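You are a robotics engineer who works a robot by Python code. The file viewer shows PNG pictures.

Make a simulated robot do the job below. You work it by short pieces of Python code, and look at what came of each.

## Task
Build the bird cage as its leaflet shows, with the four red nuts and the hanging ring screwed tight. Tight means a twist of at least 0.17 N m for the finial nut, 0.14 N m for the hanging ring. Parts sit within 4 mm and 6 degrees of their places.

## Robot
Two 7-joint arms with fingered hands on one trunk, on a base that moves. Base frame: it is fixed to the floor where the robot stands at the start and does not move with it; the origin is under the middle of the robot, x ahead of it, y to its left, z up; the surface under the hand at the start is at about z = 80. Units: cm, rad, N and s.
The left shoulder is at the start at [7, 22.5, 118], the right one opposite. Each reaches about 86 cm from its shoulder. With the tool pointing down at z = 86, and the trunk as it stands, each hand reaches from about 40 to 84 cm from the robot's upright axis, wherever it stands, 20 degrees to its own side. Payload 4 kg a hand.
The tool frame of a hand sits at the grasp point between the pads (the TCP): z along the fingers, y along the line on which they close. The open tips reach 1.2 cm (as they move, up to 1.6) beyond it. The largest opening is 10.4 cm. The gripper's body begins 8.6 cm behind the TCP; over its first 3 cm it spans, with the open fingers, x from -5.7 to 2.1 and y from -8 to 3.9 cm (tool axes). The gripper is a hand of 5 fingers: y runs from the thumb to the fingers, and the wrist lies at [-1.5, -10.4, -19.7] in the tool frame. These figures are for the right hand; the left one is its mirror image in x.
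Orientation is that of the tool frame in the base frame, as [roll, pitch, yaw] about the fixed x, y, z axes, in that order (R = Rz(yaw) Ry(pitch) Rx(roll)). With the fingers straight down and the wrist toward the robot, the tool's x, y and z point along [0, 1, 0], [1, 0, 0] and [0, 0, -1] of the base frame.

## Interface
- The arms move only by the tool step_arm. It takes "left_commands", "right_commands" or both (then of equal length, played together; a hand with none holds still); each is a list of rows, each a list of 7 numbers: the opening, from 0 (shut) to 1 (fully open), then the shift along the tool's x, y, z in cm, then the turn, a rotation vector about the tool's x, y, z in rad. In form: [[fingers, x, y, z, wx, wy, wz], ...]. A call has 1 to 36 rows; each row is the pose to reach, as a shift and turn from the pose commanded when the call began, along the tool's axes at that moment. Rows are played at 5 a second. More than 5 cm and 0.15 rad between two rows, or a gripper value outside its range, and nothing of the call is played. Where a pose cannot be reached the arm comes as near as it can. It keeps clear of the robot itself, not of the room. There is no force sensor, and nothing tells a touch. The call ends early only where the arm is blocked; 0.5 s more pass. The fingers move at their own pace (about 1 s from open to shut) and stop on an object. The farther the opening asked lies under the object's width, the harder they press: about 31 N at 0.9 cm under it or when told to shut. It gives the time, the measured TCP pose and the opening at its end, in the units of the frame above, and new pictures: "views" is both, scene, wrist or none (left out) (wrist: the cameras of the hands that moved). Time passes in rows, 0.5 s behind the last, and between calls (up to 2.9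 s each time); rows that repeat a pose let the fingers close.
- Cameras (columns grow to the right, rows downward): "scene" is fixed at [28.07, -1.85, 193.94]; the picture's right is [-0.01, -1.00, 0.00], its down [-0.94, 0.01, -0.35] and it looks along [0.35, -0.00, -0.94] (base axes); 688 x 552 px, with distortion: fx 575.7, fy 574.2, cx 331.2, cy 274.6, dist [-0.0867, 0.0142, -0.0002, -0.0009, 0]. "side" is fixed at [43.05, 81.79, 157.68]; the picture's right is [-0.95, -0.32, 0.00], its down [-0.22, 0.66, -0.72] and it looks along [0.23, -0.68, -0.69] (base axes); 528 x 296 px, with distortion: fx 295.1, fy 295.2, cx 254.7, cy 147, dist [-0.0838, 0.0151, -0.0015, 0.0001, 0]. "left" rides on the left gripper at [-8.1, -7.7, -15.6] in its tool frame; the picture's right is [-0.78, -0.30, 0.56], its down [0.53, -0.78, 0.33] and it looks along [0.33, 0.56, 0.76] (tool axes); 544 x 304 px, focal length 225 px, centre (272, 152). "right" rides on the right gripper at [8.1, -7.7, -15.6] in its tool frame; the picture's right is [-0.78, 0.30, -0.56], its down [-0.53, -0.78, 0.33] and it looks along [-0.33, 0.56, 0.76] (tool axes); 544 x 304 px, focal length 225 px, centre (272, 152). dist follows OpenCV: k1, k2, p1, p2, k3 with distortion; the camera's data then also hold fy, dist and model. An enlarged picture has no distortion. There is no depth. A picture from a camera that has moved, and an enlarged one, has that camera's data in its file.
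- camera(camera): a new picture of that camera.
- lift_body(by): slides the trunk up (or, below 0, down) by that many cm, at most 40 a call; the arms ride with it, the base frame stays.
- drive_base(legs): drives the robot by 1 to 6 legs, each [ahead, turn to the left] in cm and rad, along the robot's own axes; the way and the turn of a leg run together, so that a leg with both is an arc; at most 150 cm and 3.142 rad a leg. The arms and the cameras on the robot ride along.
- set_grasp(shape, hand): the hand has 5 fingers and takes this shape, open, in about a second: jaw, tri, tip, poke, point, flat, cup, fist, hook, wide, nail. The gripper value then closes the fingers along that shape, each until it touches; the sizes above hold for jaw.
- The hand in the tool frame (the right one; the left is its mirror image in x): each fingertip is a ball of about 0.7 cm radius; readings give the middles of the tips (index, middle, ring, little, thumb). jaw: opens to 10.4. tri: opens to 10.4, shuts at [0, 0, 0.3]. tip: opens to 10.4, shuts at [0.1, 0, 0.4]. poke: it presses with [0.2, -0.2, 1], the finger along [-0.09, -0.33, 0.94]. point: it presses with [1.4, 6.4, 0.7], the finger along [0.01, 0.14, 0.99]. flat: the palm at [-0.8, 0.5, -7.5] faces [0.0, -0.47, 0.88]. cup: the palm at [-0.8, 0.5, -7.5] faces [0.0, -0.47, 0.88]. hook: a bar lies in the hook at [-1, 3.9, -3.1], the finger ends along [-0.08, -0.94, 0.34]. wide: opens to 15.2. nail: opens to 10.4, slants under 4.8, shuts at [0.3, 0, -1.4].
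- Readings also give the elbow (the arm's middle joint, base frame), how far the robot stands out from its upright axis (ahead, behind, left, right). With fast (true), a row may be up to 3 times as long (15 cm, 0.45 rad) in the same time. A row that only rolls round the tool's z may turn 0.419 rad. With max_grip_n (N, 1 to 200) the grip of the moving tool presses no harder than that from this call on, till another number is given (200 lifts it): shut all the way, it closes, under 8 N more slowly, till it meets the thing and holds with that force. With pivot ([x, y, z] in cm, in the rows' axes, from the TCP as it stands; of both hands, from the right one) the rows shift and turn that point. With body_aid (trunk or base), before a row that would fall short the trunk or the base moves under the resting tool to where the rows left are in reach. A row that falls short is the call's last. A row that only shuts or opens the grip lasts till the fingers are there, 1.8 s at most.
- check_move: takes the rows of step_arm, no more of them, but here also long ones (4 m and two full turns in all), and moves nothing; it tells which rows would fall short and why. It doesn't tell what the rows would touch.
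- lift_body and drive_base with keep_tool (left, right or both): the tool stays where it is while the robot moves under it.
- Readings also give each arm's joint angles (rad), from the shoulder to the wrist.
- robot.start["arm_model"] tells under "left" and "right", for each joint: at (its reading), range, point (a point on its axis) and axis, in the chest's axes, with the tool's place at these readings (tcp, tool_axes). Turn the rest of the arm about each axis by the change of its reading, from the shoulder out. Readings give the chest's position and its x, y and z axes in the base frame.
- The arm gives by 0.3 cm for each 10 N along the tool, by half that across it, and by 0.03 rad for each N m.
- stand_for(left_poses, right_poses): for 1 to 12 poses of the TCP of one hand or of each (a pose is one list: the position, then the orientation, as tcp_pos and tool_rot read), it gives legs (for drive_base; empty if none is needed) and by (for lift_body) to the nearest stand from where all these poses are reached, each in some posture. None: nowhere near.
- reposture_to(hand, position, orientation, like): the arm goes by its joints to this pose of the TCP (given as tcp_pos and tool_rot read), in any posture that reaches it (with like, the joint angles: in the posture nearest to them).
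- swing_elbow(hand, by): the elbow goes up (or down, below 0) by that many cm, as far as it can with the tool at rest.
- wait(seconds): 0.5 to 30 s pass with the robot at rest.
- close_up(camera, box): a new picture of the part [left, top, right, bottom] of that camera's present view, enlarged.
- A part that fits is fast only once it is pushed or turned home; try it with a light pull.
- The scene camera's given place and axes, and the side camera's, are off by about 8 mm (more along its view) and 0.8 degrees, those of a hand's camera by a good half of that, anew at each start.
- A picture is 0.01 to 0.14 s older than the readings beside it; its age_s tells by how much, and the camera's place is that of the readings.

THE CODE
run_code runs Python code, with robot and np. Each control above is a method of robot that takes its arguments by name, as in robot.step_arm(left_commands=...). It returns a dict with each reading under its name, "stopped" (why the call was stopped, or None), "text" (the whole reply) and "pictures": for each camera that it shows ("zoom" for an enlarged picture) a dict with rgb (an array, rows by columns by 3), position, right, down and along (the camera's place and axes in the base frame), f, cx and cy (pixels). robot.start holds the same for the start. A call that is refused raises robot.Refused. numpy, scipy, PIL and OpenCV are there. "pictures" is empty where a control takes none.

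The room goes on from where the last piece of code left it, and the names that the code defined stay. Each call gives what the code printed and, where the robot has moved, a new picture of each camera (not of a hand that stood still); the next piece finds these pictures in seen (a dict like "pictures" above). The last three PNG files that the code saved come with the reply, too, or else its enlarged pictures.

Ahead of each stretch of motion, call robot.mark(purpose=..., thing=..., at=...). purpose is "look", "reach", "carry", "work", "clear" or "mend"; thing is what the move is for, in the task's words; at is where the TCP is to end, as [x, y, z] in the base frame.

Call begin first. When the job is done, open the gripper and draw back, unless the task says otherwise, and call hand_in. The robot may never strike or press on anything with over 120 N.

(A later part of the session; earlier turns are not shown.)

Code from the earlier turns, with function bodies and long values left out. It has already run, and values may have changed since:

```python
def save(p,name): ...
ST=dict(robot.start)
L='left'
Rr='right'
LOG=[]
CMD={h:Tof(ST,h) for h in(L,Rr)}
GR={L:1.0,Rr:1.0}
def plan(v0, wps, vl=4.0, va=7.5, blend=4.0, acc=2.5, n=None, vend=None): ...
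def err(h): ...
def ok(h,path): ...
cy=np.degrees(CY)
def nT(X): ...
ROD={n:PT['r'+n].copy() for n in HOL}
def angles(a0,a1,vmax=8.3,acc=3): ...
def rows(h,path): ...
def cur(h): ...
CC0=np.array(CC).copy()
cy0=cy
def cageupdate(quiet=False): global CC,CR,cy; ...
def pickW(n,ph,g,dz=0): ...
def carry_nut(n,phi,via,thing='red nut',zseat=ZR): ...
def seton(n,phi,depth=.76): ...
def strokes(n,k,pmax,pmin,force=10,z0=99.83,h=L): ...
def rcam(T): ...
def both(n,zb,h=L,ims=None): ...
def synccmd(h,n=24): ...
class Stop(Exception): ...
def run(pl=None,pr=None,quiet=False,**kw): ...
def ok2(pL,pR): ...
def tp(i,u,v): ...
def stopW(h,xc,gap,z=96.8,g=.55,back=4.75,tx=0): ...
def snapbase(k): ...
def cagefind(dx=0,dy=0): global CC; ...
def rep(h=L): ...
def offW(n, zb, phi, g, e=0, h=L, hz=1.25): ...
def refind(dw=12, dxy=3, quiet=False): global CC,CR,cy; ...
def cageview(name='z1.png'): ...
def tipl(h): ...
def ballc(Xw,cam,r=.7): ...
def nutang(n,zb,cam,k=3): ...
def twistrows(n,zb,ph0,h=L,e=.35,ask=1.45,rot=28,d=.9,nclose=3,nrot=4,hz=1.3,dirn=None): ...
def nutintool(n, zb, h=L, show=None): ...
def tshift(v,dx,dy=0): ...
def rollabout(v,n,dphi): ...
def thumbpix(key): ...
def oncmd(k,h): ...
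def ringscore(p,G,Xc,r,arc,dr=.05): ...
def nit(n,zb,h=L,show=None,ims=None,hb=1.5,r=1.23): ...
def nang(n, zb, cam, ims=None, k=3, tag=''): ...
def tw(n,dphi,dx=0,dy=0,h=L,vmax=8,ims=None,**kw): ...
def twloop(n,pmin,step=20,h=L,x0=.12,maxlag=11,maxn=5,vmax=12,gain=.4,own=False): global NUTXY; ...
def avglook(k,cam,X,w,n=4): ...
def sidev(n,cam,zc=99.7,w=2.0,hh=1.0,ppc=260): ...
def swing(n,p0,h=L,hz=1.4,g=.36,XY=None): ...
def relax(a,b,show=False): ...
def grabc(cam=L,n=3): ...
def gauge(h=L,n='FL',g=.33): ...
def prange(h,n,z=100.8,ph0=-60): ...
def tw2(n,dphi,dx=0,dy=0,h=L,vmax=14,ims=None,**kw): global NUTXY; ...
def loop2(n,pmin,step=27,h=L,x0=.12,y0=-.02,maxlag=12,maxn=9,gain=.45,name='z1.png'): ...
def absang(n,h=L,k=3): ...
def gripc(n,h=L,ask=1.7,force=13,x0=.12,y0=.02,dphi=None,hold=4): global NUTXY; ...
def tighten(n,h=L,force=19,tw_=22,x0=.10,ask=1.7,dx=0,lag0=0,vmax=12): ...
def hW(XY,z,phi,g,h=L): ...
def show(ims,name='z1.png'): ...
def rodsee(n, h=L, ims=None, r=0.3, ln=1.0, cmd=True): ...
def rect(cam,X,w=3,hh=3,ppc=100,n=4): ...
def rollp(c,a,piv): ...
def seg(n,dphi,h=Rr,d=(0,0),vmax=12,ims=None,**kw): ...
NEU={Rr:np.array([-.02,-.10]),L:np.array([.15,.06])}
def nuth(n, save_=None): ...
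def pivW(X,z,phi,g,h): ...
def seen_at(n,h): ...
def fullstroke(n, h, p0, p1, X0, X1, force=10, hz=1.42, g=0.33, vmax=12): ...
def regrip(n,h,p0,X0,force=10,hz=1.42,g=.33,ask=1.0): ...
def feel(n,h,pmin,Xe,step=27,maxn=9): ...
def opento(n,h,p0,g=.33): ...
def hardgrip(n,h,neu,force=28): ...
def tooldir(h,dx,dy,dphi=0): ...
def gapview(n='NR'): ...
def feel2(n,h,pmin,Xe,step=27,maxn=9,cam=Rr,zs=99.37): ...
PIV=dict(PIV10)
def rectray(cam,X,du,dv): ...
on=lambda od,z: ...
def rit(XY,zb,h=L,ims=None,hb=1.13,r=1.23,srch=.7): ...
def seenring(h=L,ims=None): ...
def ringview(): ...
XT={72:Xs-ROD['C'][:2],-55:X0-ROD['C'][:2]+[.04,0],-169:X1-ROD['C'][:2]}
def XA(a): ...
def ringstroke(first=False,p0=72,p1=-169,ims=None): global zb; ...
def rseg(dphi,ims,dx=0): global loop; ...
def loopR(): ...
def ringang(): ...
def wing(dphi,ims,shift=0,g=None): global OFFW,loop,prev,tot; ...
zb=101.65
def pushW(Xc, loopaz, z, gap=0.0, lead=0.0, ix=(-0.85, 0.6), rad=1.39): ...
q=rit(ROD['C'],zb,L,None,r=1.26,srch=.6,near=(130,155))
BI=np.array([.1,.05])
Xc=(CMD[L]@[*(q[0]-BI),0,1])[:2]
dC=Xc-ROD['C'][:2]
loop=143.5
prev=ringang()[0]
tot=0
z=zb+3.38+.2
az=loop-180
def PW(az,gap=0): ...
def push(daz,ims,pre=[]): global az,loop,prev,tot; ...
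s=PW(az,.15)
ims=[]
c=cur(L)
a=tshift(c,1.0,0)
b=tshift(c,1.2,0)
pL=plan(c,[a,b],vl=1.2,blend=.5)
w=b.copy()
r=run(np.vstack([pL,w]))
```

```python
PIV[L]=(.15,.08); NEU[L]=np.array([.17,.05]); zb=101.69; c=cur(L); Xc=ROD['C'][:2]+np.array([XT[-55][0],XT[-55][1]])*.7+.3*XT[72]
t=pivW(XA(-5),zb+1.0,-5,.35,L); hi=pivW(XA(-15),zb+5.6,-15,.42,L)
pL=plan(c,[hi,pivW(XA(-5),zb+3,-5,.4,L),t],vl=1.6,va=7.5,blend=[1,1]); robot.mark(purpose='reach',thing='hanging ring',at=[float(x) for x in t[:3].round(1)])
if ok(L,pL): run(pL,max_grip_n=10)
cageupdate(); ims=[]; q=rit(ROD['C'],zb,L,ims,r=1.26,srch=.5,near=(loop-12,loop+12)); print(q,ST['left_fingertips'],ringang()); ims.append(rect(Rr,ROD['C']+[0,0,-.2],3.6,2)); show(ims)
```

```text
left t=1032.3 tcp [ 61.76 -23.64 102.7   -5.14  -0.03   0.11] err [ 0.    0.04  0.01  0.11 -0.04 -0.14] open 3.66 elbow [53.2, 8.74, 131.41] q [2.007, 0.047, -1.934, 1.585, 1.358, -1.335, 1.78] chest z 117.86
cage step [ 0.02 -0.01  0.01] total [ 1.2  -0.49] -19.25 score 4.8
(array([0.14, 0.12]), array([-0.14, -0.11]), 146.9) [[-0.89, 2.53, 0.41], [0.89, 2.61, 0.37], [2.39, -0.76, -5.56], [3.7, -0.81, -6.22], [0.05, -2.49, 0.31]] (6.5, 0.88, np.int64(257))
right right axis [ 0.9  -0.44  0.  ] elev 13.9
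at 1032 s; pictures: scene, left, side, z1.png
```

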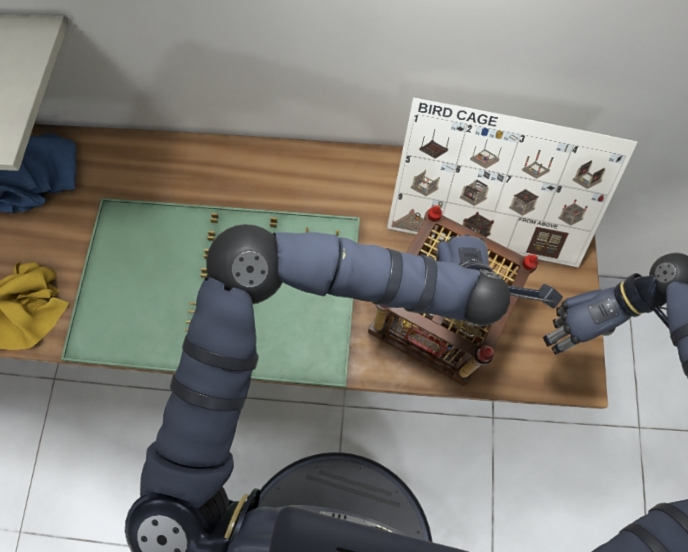

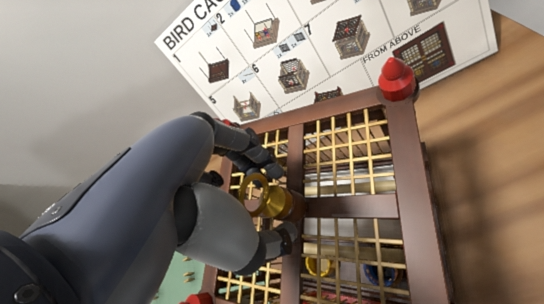

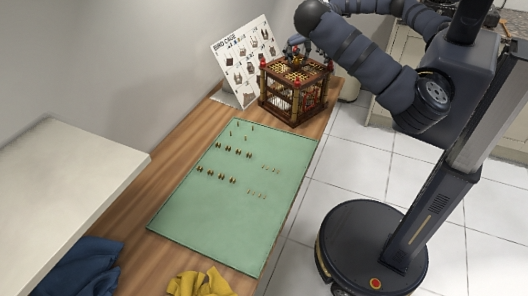

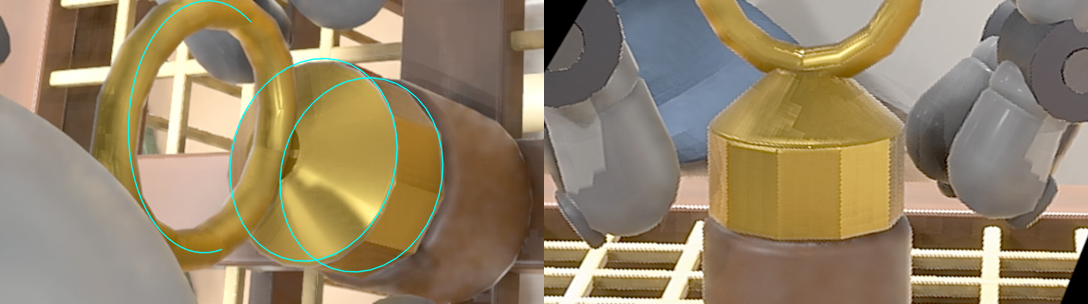

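```python
robot.mark(purpose='work',thing='hanging ring',at=[float(x) for x in cur(L)[:3].round(1)])
w=tshift(cur(L),-.02,.04); w[2]-=.04; w[6]=1.1/10.4; run([w,w],max_grip_n=10,quiet=True); cageupdate(True); ims=[]; q=rit(ROD['C'],zb,L,ims,r=1.26,srch=.5,near=(loop-12,loop+12)); print(q,ST['left_fingertips'],ST['left_opening'],ringang(),err(L).round(2))
prev=ringang()[0]; tot=0
def rtw(dphi,ims,dx=0,**kw):
    global loop,prev,tot
    c=cur(L); A=angles(0,dphi,12,1.5); p=np.array([rollp(c,a,PIV[L])+np.r_[XA(c[3]+a)-XA(c[3])+tooldir(L,dx,0)*a/dphi,0,0,0,0,0] for a in A]); c0=ROD['C'].copy(); y0=cy
    if not ok(L,p): raise Stop('reach')
    run(p,quiet=True,**kw); cageupdate(True); q=rit(ROD['C'],zb,L,ims,r=1.26,srch=.5,near=(loop+dphi-6,loop+10)); a=ringang(); adv=(prev-a[0]+5)%36-5; f=ST['left_fingertips']
    print('phi %.0f'%cur(L)[3],'own',q,'side',a,'advance %.1f of %d'%(adv,-dphi),'tips',f[0],f[1],f[4],'open',ST['left_opening'],'err',err(L).round(2),'cage',(CC-CC0)[:2].round(2),round(cy-cy0,2)); ims.append(rect(Rr,ROD['C']+[0,0,1.6],5.4,3)); return adv,a,q
if abs(q[0][0]-.17)<.17: adv,a,q=rtw(-24,ims)
show(ims)
```

```text
(array([0.15, 0.06]), array([-0.17, -0.03]), 151.4) [[-0.92, 1.14, 0.33], [1.01, 1.51, 0.31], [2.5, -0.69, -6.22], [3.56, -0.77, -6.66], [0.24, -1.35, 0.15]] 1.87 (16.9, 0.33, np.int64(183)) [-0.08  0.06  0.03  0.07  0.09 -0.26]
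phi -29 own (array([-0.1 ,  0.28]), array([-0.06, -0.17]), 135.4) side (20.9, 0.52, np.int64(159)) advance -3.9 of 24 tips [-0.97, 1.39, 0.42] [0.86, 1.26, 0.28] [-0.12, -1.16, 0.21] open 1.54 err [ 0.04  0.05 -0.02  0.31  0.2   0.36] cage [ 1.27 -0.71] -19.52
right right axis [ 0.9  -0.44  0.  ] elev 11.1
at 1035 s; pictures: scene, left, side, z1.png
```

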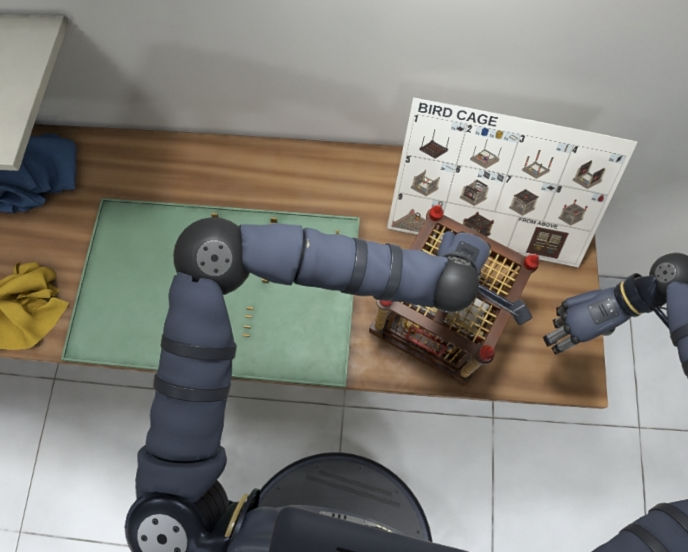

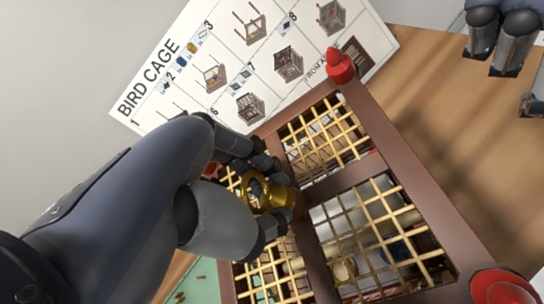

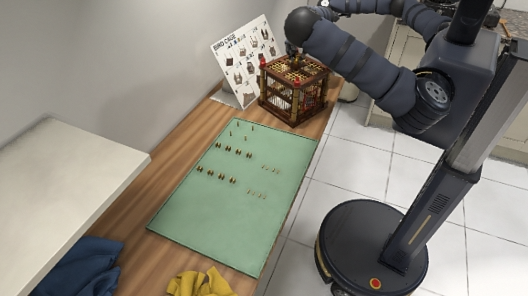

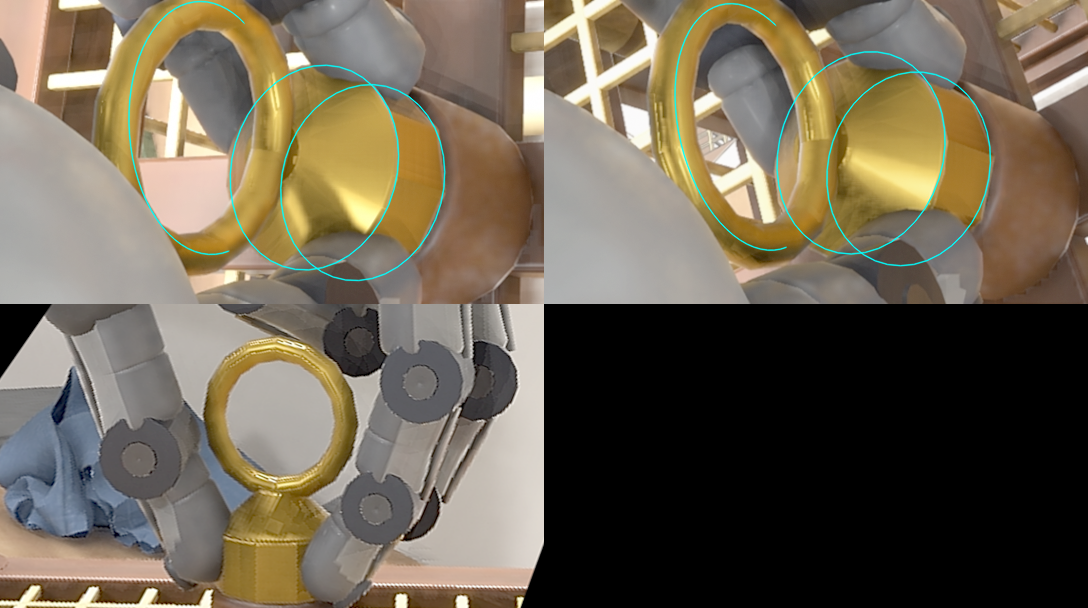

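```python
r=gauge(L,'C',.35); print('err free',err(L).round(2),ringang(),ST['left_fingertips']); ims=[]; print(rit(ROD['C'],zb,L,ims,r=1.26,srch=.5,near=(110,150))); ims.append(rect(Rr,ROD['C']+[0,0,1.6],5.4,3)); show(ims); print((CC-CC0)[:2],cy-cy0)
```

```text
gauge: rot [0.057 0.449 0.148] shift [ 0.019 -0.045  0.041] res 1.98 => twist 0.086 Nm, side 3 N
err free [ 0.05  0.   -0.03  0.39 -0.25  0.31] (1.9, 0.88, np.int64(257)) [[-0.98, 2.52, 0.39], [0.77, 2.44, 0.42], [2.5, -0.65, -5.5], [3.68, -0.8, -6.25], [0.03, -2.6, 0.27]]
(array([-0.12,  0.27]), array([-0.07, -0.03]), 131.5)
right right axis [ 0.9  -0.45  0.  ] elev 11.1
[ 1.324 -0.818] -19.569257443238072
at 1036 s; pictures: scene, left, side, z1.png
```

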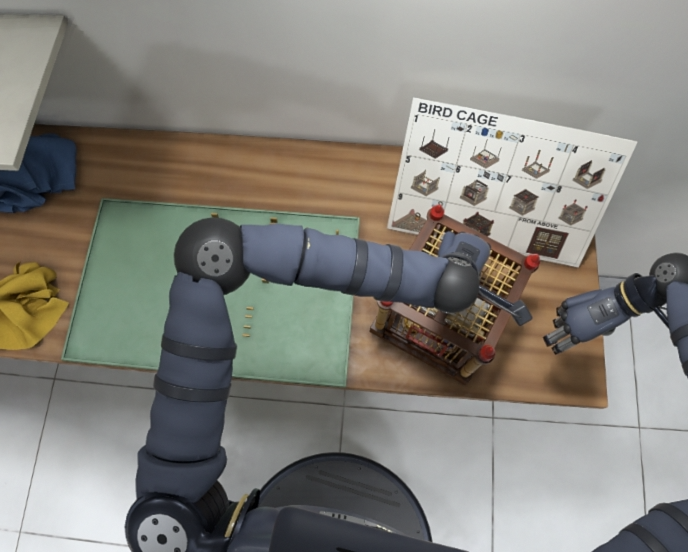

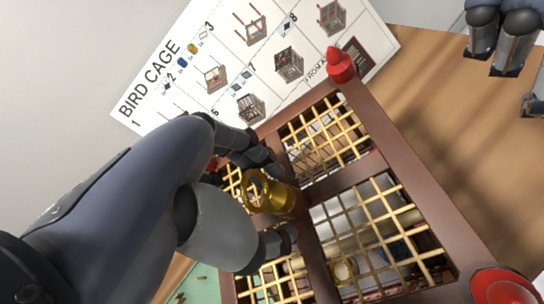

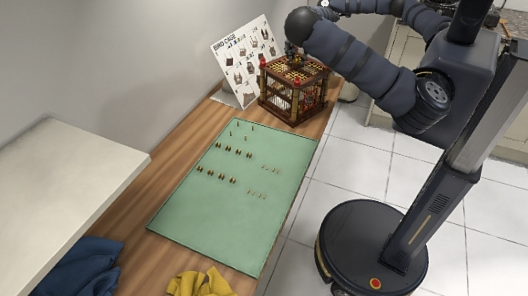

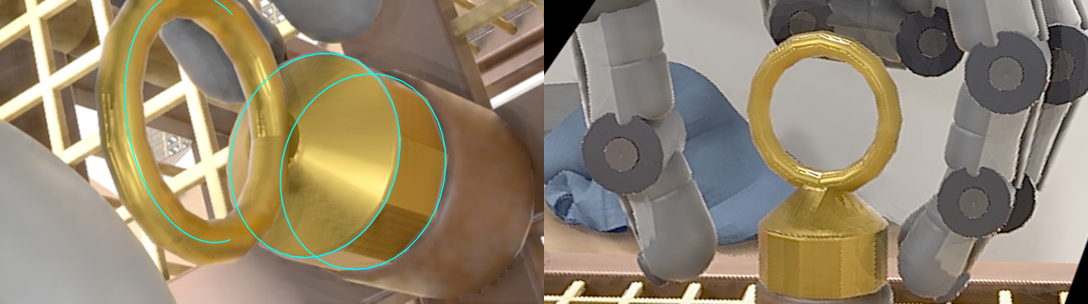

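```python
loop=133.; prev=ringang()[0]; tot=0; zb=101.65; q=rit(ROD['C'],zb,L,None,r=1.26,srch=.5,near=(120,145)); Xs=(CMD[L]@[*(q[0]-[.19,.05]+[.15,.08]),0,1])[:2]; dX=Xs-XA(cur(L)[3]); print(dX)
PIV[L]=(-.31,.11); z=zb+3.68; c=cur(L)
pL=plan(c,[pivW(XA(-12)+dX*.6,z-.6,-12,.36,L),pivW(XA(0)+dX*.6,z,0,.27,L)],vl=1.2,va=7,blend=.8); pL=np.vstack([pL]+[pivW(XA(0)+dX*.6,z,0,g,L) for g in(.225,.195,.18)])
robot.mark(purpose='work',thing='hanging ring',at=[float(x) for x in pL[-1,:3].round(1)])
if ok(L,pL): run(pL,max_grip_n=20)
cageupdate(); print(ST['left_fingertips'],ringang(),prev); ims=[]; q=rit(ROD['C'],zb,L,ims,r=1.26,srch=.6,near=(115,145)); print(q); ims+=[rect(L,ROD['C']+[0,0,1.8],4.5,2.5),rect(Rr,ROD['C']+[0,0,1.6],5.4,3)]; show(ims)
```

```text
[-0.042 -0.061]
left t=1038.7 tcp [ 61.86 -23.61 105.29  -0.05  -0.21   0.17] err [-0.01 -0.01 -0.04  0.17 -0.21 -0.05] open 1.7 elbow [52.26, 8.21, 131.98] q [2.04, 0.03, -1.906, 1.541, 1.414, -1.414, 1.806] chest z 118.01
lattice weak 2.344325065612793
[[-0.77, 1.56, 0.41], [0.82, 0.94, 0.08], [2.43, -0.8, -6.12], [3.65, -0.8, -6.73], [-0.29, -0.75, 0.0]] (2.3, 0.89, np.int64(256)) 1.9
(array([-0.26,  0.15]), array([0.06, 0.04]), 130.5)
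left right axis [ 0.74 -0.67  0.  ] elev 56.7
right right axis [ 0.89 -0.45  0.  ] elev 10.9
at 1039 s; pictures: scene, left, side, z1.png
```

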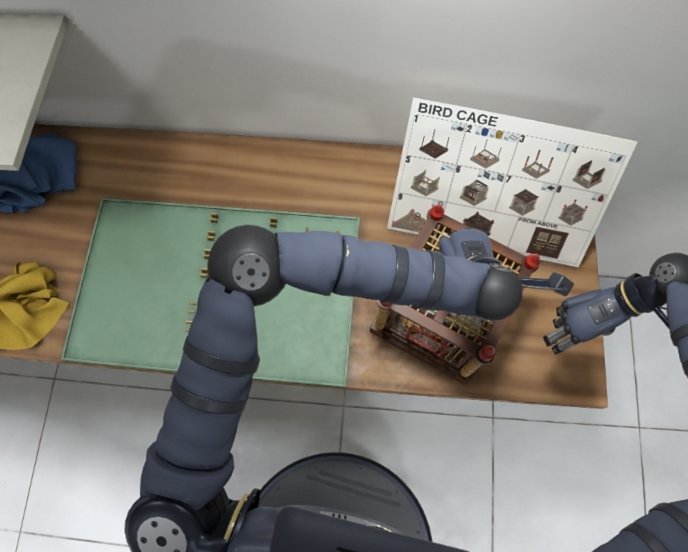

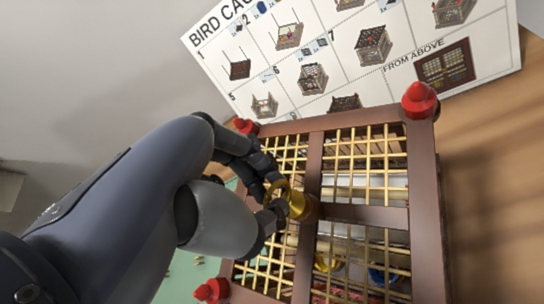

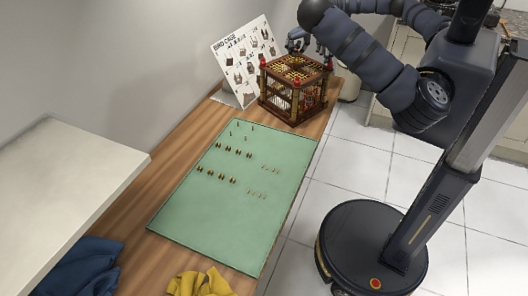

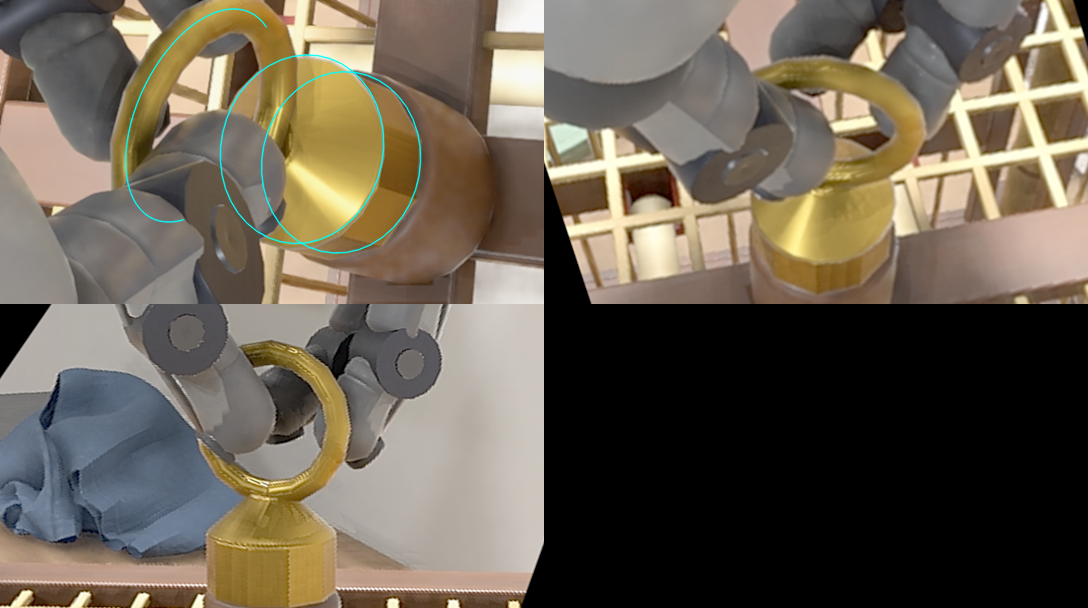

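```python
ims=[rect(L,ROD['C']+[0,0,1.8],4.5,2.5),rect(Rr,ROD['C']+[0,0,1.6],5.4,3),rect('scene',ROD['C']+[0,0,1.6],10,5.6),rect('side',ROD['C']+[0,0,1.6],14,7.8)]
show(ims)
print(cur(L),ST['left_fingertips'],ST['left_opening'],err(L),ROD['C'],cy,ringang(),loop,prev, XT, PIV, zb)
p=robot.camera(camera='scene'); save(p['pictures']['scene']['rgb'],'z2.png')
```

```text
left right axis [ 0.74 -0.67  0.  ] elev 56.7
right right axis [ 0.89 -0.45  0.  ] elev 10.9
scene right axis [-0.55 -0.84  0.  ] elev 65.7
side right axis [-0.98 -0.18  0.  ] elev 26.6
[ 61.866 -23.601 105.33    0.      0.      0.      0.18 ] [[-0.77, 1.56, 0.41], [0.82, 0.94, 0.08], [2.43, -0.8, -6.12], [3.65, -0.8, -6.73], [-0.29, -0.75, 0.0]] 1.7 [-0.006 -0.009 -0.04   0.172 -0.206 -0.046] [ 61.998 -23.752 102.505] -31.0861089714089 (2.4, 0.89, np.int64(256)) 133.0 1.9 {72: array([ 0.117, -0.191]), -55: array([-0.015, -0.104]), -169: array([ 0.137, -0.166])} {'right': (0.05, -0.09), 'left': (-0.31, 0.11)} 101.65
at 1039 s; pictures: z1.png, z2.png
```

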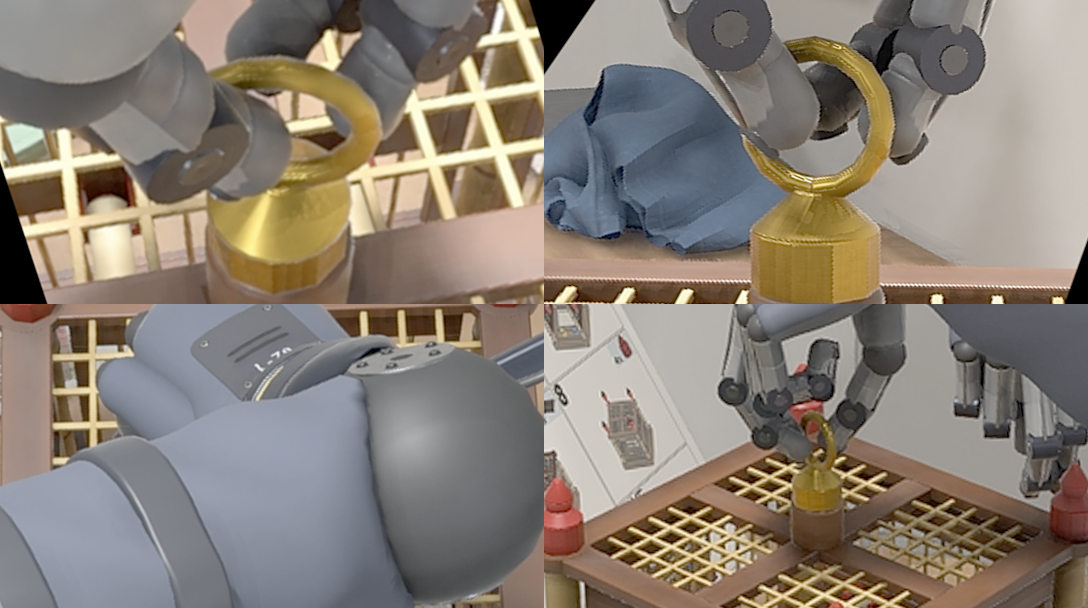

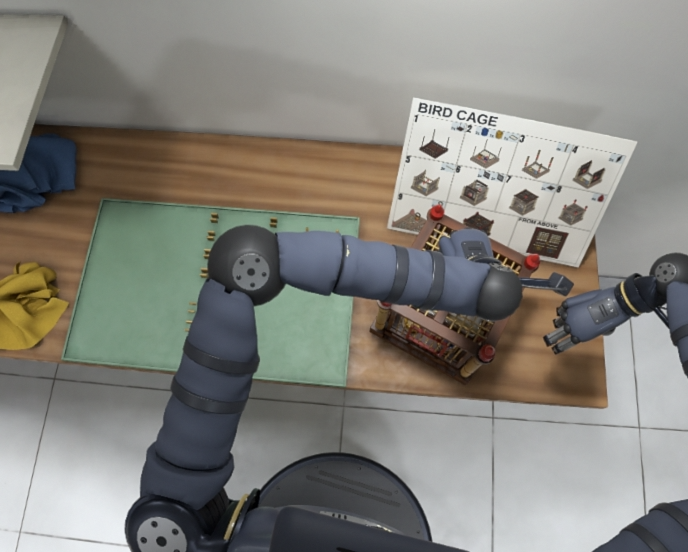

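```python
print(rows(L,[cur(L)]))
print(ST['text'][:2500] if 'text' in ST else ST.keys())
```

```text
[[0.18, 0.0, 0.0, 0.0, 0.0, 0.0, 0.0]]
time_s: 1038.7
left_tcp_pos: [61.86, -23.61, 105.29]
left_tool_rot: [3.138, -0.003, 1.57]
left_opening: 1.7
left_shape: tri
left_fingertips: [[-0.77, 1.56, 0.41], [0.82, 0.94, 0.08], [2.43, -0.8, -6.12], [3.65, -0.8, -6.73], [-0.29, -0.75, 0.0]]
left_joint angles: [2.04, 0.03, -1.906, 1.541, 1.414, -1.414, 1.806]
left_elbow: [52.26, 8.21, 131.98]
right_tcp_pos: [52.32, -44.03, 94.98]
right_tool_rot: [3.137, 0.0, -2.833]
right_opening: 4.13
right_shape: tri
right_fingertips: [[0.81, 2.83, 0.37], [-0.89, 2.82, 0.47], [-2.44, -0.67, -5.5], [-3.63, -0.8, -6.17], [0.06, -2.84, 0.32]]
right_joint angles: [1.599, 0.852, -1.724, 1.255, 2.264, -1.6, -1.813]
right_elbow: [25.8, -54.33, 118.23]
left joints allow a turn about the tool's z of: [2.967, -1.047]
trunk travel left (down, up): [-67.4, 26.6]
robot x, y, heading: [10.58, -1.68, -0.303]
stands out: [64.9, 27.0, 30.8, 52.8]
chest position: [10.88, -1.57, 118.01]
chest axes: [[0.955, -0.2966, -0.0003], [0.2966, 0.955, 0.0002], [0.0002, -0.0003, 1.0]]
at 1039 s; pictures: none, as the robot has not moved
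```

```python
for s in LOG[-24:]:
    f=s['left_fingertips']; print(s['time_s'],s['left_tcp_pos'],'%.0f'%(np.degrees(s['left_tool_rot'][2])-90),s['left_opening'],f[0],f[1],f[4])
print(GR)
```

```text
992.5 [63.01, -21.16, 105.39] -38 1.86 [-0.93, 1.54, 0.4] [0.88, 1.5, 0.26] [0.03, -1.64, 0.18]
993.5 [63.09, -21.25, 105.43] -56 1.7 [-0.89, 1.64, 0.39] [0.95, 1.57, 0.44] [-0.01, -1.7, 0.4]
994.4 [63.2, -21.23, 105.32] -70 1.89 [-0.89, 1.63, 0.53] [0.95, 1.57, 0.44] [-0.04, -1.84, 0.28]
995.6 [63.2, -21.42, 105.37] -85 1.78 [-0.84, 1.61, 0.37] [0.95, 1.57, 0.44] [-0.01, -1.75, 0.24]
996.5 [63.22, -21.61, 105.31] -105 1.78 [-0.84, 1.61, 0.37] [0.95, 1.57, 0.44] [0.07, -1.62, 0.33]
997.5 [63.31, -21.63, 105.34] -125 1.74 [-0.84, 1.61, 0.37] [0.95, 1.57, 0.44] [-0.01, -1.7, 0.3]
998.6 [63.01, -21.75, 105.31] -145 1.84 [-0.76, 1.56, 0.39] [0.95, 1.57, 0.44] [-0.01, -1.7, 0.3]
999.8 [63.03, -21.86, 105.3] -165 1.69 [-0.85, 1.45, 0.4] [0.95, 1.57, 0.44] [-0.01, -1.7, 0.3]
1004.6 [62.56, -21.25, 105.36] 26 1.66 [-0.91, 1.53, 0.4] [0.95, 1.57, 0.44] [-0.04, -1.63, 0.31]
1005.8 [62.8, -21.13, 105.27] 2 1.78 [-0.87, 1.74, 0.44] [0.95, 1.57, 0.44] [0.01, -1.8, 0.31]
1006.8 [62.8, -21.18, 105.24] -7 1.4 [-0.78, 1.6, 0.38] [0.88, 0.85, 0.24] [-0.34, -0.81, 0.11]
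1007.9 [62.9, -21.15, 105.25] -18 1.55 [-0.82, 1.79, 0.43] [0.91, 1.16, 0.27] [-0.46, -0.99, 0.26]
1009.1 [62.84, -21.2, 105.39] -18 3.06 [-0.88, 2.28, 0.38] [0.9, 2.23, 0.37] [0.06, -2.42, 0.39]
1010.4 [62.66, -21.29, 102.34] -18 3.53 [-0.84, 2.47, 0.36] [0.92, 2.53, 0.33] [-0.01, -2.56, 0.35]
1011.7 [62.77, -21.29, 102.76] -18 0.92 [-0.87, 0.85, 0.36] [0.95, 0.34, -0.02] [-0.11, 0.25, -0.28]
1014.7 [64.44, -22.56, 105.28] -52 0.0 [-0.92, -0.01, 0.26] [0.91, -0.64, -0.25] [-0.15, 1.01, -0.35]
1016.9 [64.23, -23.41, 105.11] -58 0.0 [-0.8, -0.08, 0.09] [0.96, -0.54, -0.19] [-0.15, 1.01, -0.35]
1022.0 [64.22, -23.44, 105.03] -59 1.3 [-0.74, 0.3, -0.07] [1.02, -0.29, -0.69] [0.0, 0.87, -0.73]
1029.6 [64.92, -23.07, 107.71] -58 7.62 [-0.93, 4.57, 0.42] [0.77, 4.56, 0.35] [0.04, -4.72, 0.27]
1032.3 [61.76, -23.64, 102.7] -5 3.66 [-0.89, 2.53, 0.41] [0.89, 2.61, 0.37] [0.05, -2.49, 0.31]
1033.6 [61.71, -23.64, 102.68] -5 1.87 [-0.92, 1.14, 0.33] [1.01, 1.51, 0.31] [0.24, -1.35, 0.15]
1034.7 [61.77, -23.59, 102.63] -29 1.54 [-0.97, 1.39, 0.42] [0.86, 1.26, 0.28] [-0.12, -1.16, 0.21]
1035.9 [61.78, -23.64, 102.62] -29 3.53 [-0.98, 2.52, 0.39] [0.77, 2.44, 0.42] [0.03, -2.6, 0.27]
1038.7 [61.86, -23.61, 105.29] -0 1.7 [-0.77, 1.56, 0.41] [0.82, 0.94, 0.08] [-0.29, -0.75, 0.0]
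{'left': np.float64(0.18), 'right': np.float64(0.4)}
at 1039 s; pictures: none, as the robot has not moved
```

```python
robot.mark(purpose='work',thing='hanging ring',at=[float(x) for x in cur(L)[:3]])
prev=ringang()[0]; loop=132.; tot=0; ims=[]
r=wing(-10,ims,g=.045)
print(r,ST['left_opening']); show(ims)
```

```text
phi -10 advance 9.7 of 10 (28.7, 0.9, np.int64(247)) total 10 rel 132 own (array([-0.42,  0.24]), array([-0.02,  0.06]), 113.3) tips [-0.7, 1.24, 0.26] [1.05, 0.09, -0.15] [-0.51, -0.24, -0.11] err [ 0.06  0.14 -0.04  0.42 -0.57  0.5 ] cage [ 1.33 -0.81] -19.56
left right axis [ 0.61 -0.79  0.  ] elev 56.0
right right axis [ 0.89 -0.45  0.  ] elev 10.9
(9.7, np.float64(0.011871827191722827)) 0.88
at 1040 s; pictures: scene, left, side, z1.png
```

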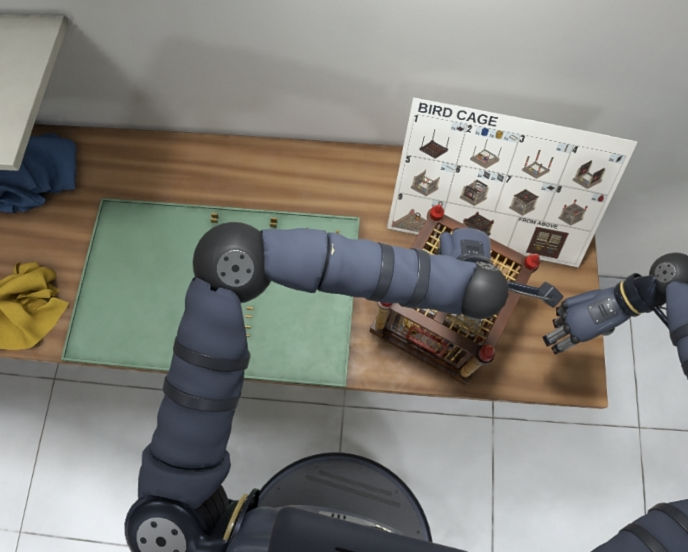

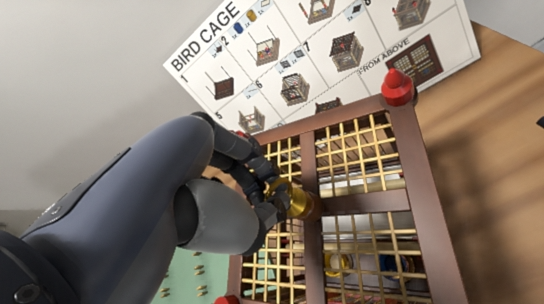

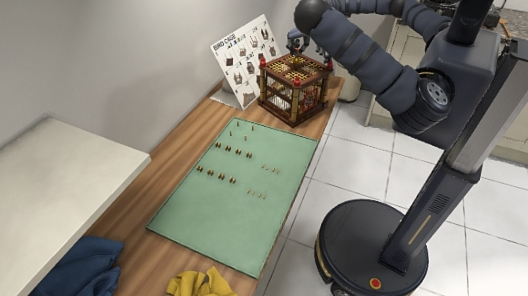

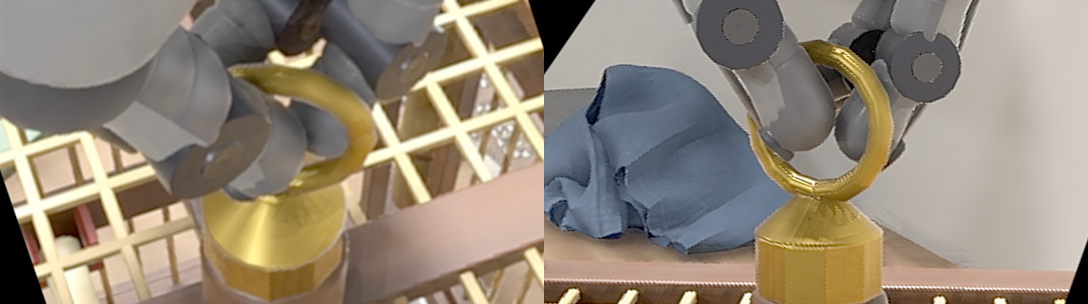

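```python
ims=ims[-2:]
r=wing(-10,ims)
print(r,ST['left_opening']); show(ims)
```

```text
phi -20 advance 5.2 of 10 (23.5, 0.79, np.int64(249)) total 15 rel 137 own (array([-0.52,  0.09]), array([0.01, 0.06]), 111.1) tips [-0.73, 1.25, 0.4] [0.86, 0.48, 0.06] [-0.54, -0.52, 0.08] err [ 0.11  0.17  0.05  0.18 -0.16  0.59] cage [ 1.32 -0.82] -19.54
left right axis [ 0.46 -0.89  0.  ] elev 57.3
right right axis [ 0.89 -0.45  0.  ] elev 11.2
(5.199999999999999, np.float64(0.018743295295795954)) 0.79
at 1041 s; pictures: scene, left, side, z1.png
```

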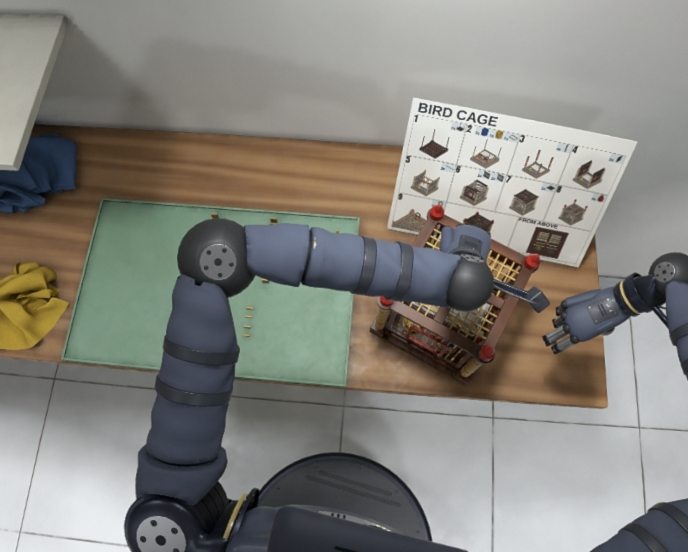

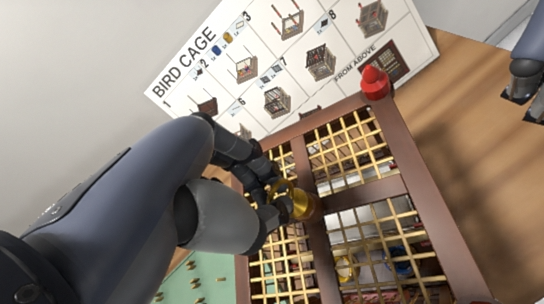

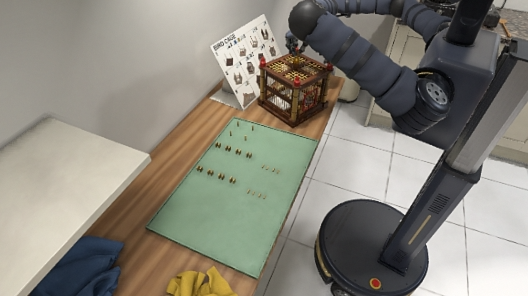

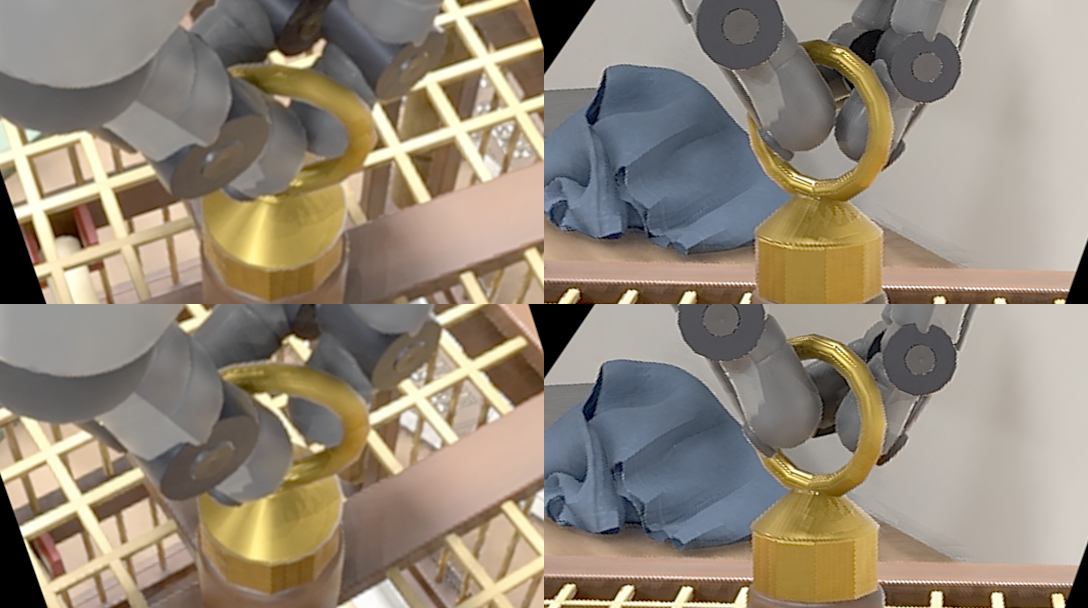

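```python
ims=ims[-2:]
r=wing(-8,ims)
print(r,ST['left_opening']); show(ims)
```

```text
phi -28 advance 1.7 of 8 (21.8, 0.89, np.int64(249)) total 17 rel 143 own (array([-0.6 ,  0.05]), array([-0.04, -0.1 ]), 113.4) tips [-0.71, 1.18, 0.36] [0.86, 0.48, 0.06] [-0.68, -0.59, 0.08] err [ 0.12  0.14  0.07  0.44 -0.4   0.97] cage [ 1.32 -0.83] -19.61
left right axis [ 0.34 -0.94  0.  ] elev 57.1
right right axis [ 0.89 -0.45  0.  ] elev 11.2
(1.6999999999999993, np.float64(0.03156031672573079)) 0.74
at 1042 s; pictures: scene, left, side, z1.png
```

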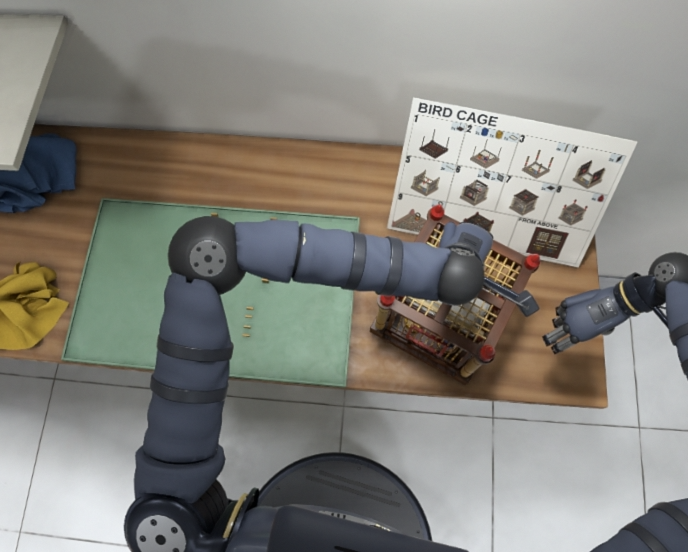

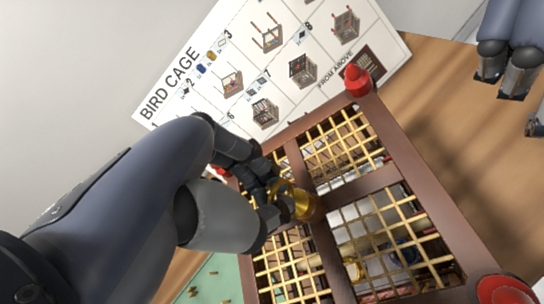

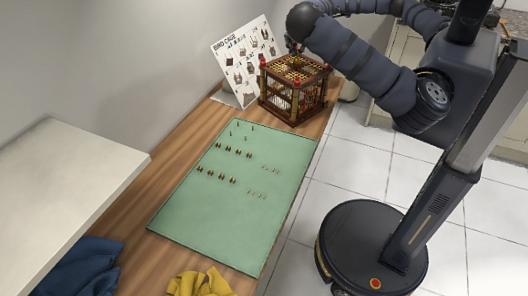

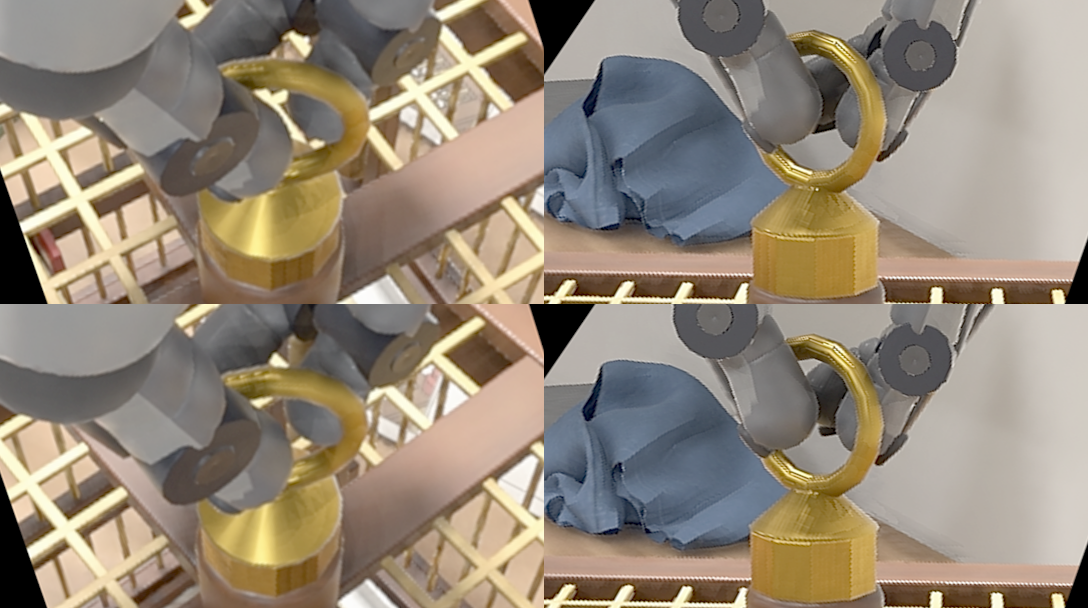

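```python
ims=ims[-2:]
r=wing(-5,ims,shift=.04)
print(r,ST['left_opening']); show(ims)
```

```text
phi -33 advance -0.4 of 5 (22.2, 0.91, np.int64(248)) total 16 rel 149 own (array([-0.68,  0.1 ]), array([-0.02, -0.  ]), 113.3) tips [-0.71, 1.18, 0.36] [0.88, 0.35, 0.11] [-0.92, -0.58, 0.19] err [ 0.11  0.13  0.08  0.61 -0.22  0.41] cage [ 1.32 -0.91] -19.86
left right axis [ 0.25 -0.97  0.  ] elev 57.6
right right axis [ 0.89 -0.45  0.  ] elev 11.2
(-0.3999999999999986, np.float64(0.1356542024589331)) 0.63
at 1043 s; pictures: scene, left, side, z1.png
```

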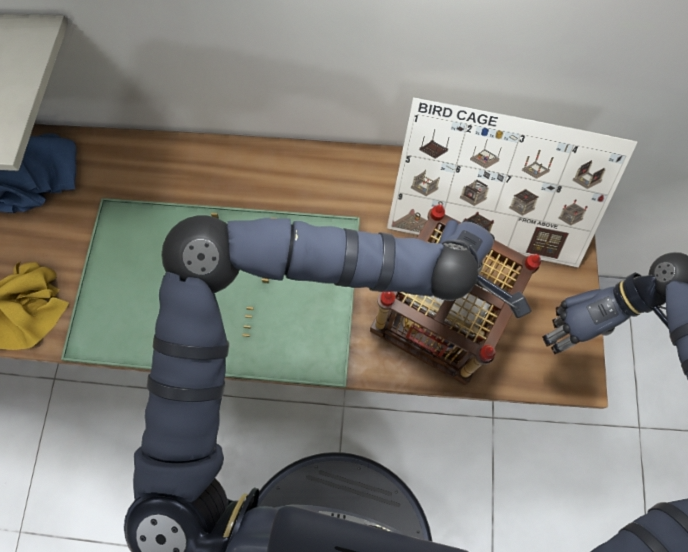

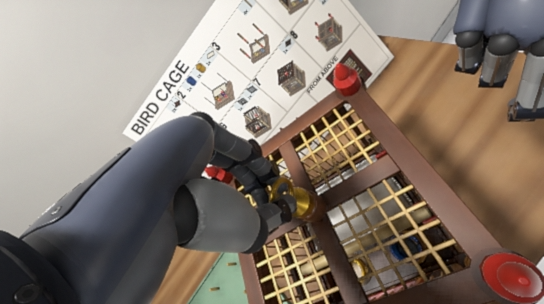

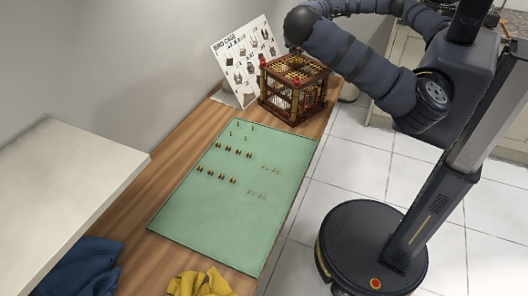

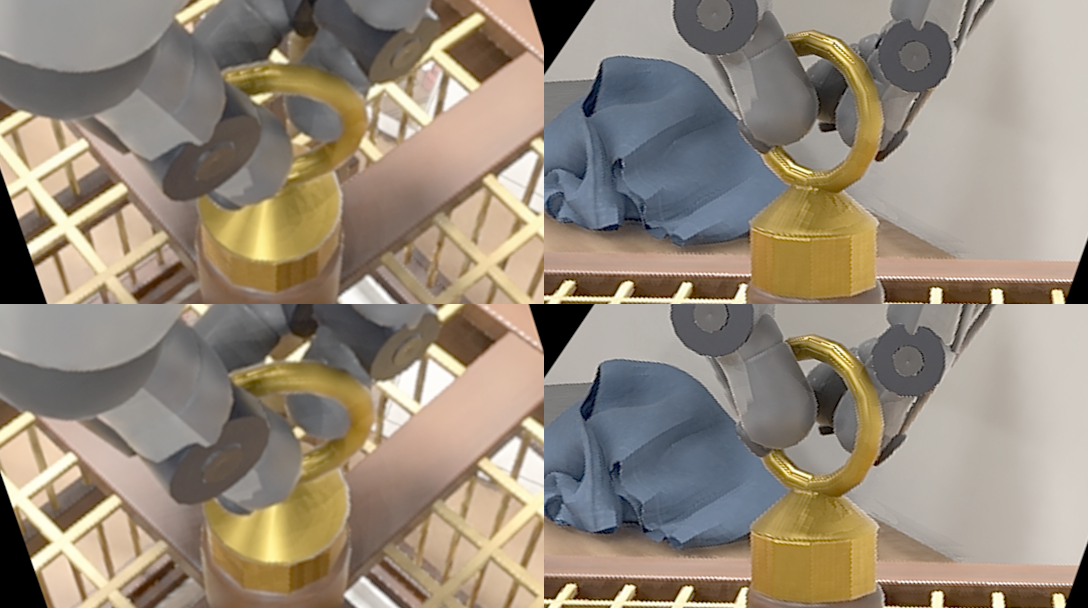

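```python
robot.mark(purpose='clear',thing='hanging ring',at=[float(x) for x in cur(L)[:3]])
q0=rit(ROD['C'],zb,L,None,r=1.26,srch=.7,near=(100,125)); e0=err(L).copy()
r=gauge(L,'C',.36)
q1=rit(ROD['C'],zb,L,None,r=1.26,srch=.7,near=(100,125))
print(q0,q1,e0.round(2),err(L).round(2),ringang(),ST['left_fingertips'],(CC-CC0)[:2],cy)
ims=ims[-2:]+[rect(L,ROD['C']+[0,0,1.8],4.5,2.5),rect(Rr,ROD['C']+[0,0,1.6],5.4,3)]; show(ims)
```

```text
gauge: rot [ 0.118 -0.348  0.697] shift [0.24  0.236 0.025] res 2.15 => twist 0.405 Nm, side 22 N
(array([-0.68,  0.1 ]), array([-0.02, -0.  ]), 113.5) (array([-0.33,  0.15]), array([ 0.01, -0.04]), 115.0) [ 0.11  0.13  0.08  0.61 -0.22  0.41] [-0.04  0.01 -0.02  0.35  0.02 -0.1 ] (21.7, 0.87, np.int64(248)) [[-0.88, 2.6, 0.38], [0.93, 2.48, 0.41], [2.54, -0.75, -5.62], [3.56, -0.83, -6.15], [0.12, -2.69, 0.33]] [ 1.321 -0.911] -31.39265920237722
left right axis [ 0.26 -0.97  0.  ] elev 56.7
right right axis [ 0.89 -0.45  0.  ] elev 11.1
at 1044 s; pictures: scene, left, side, z1.png
```

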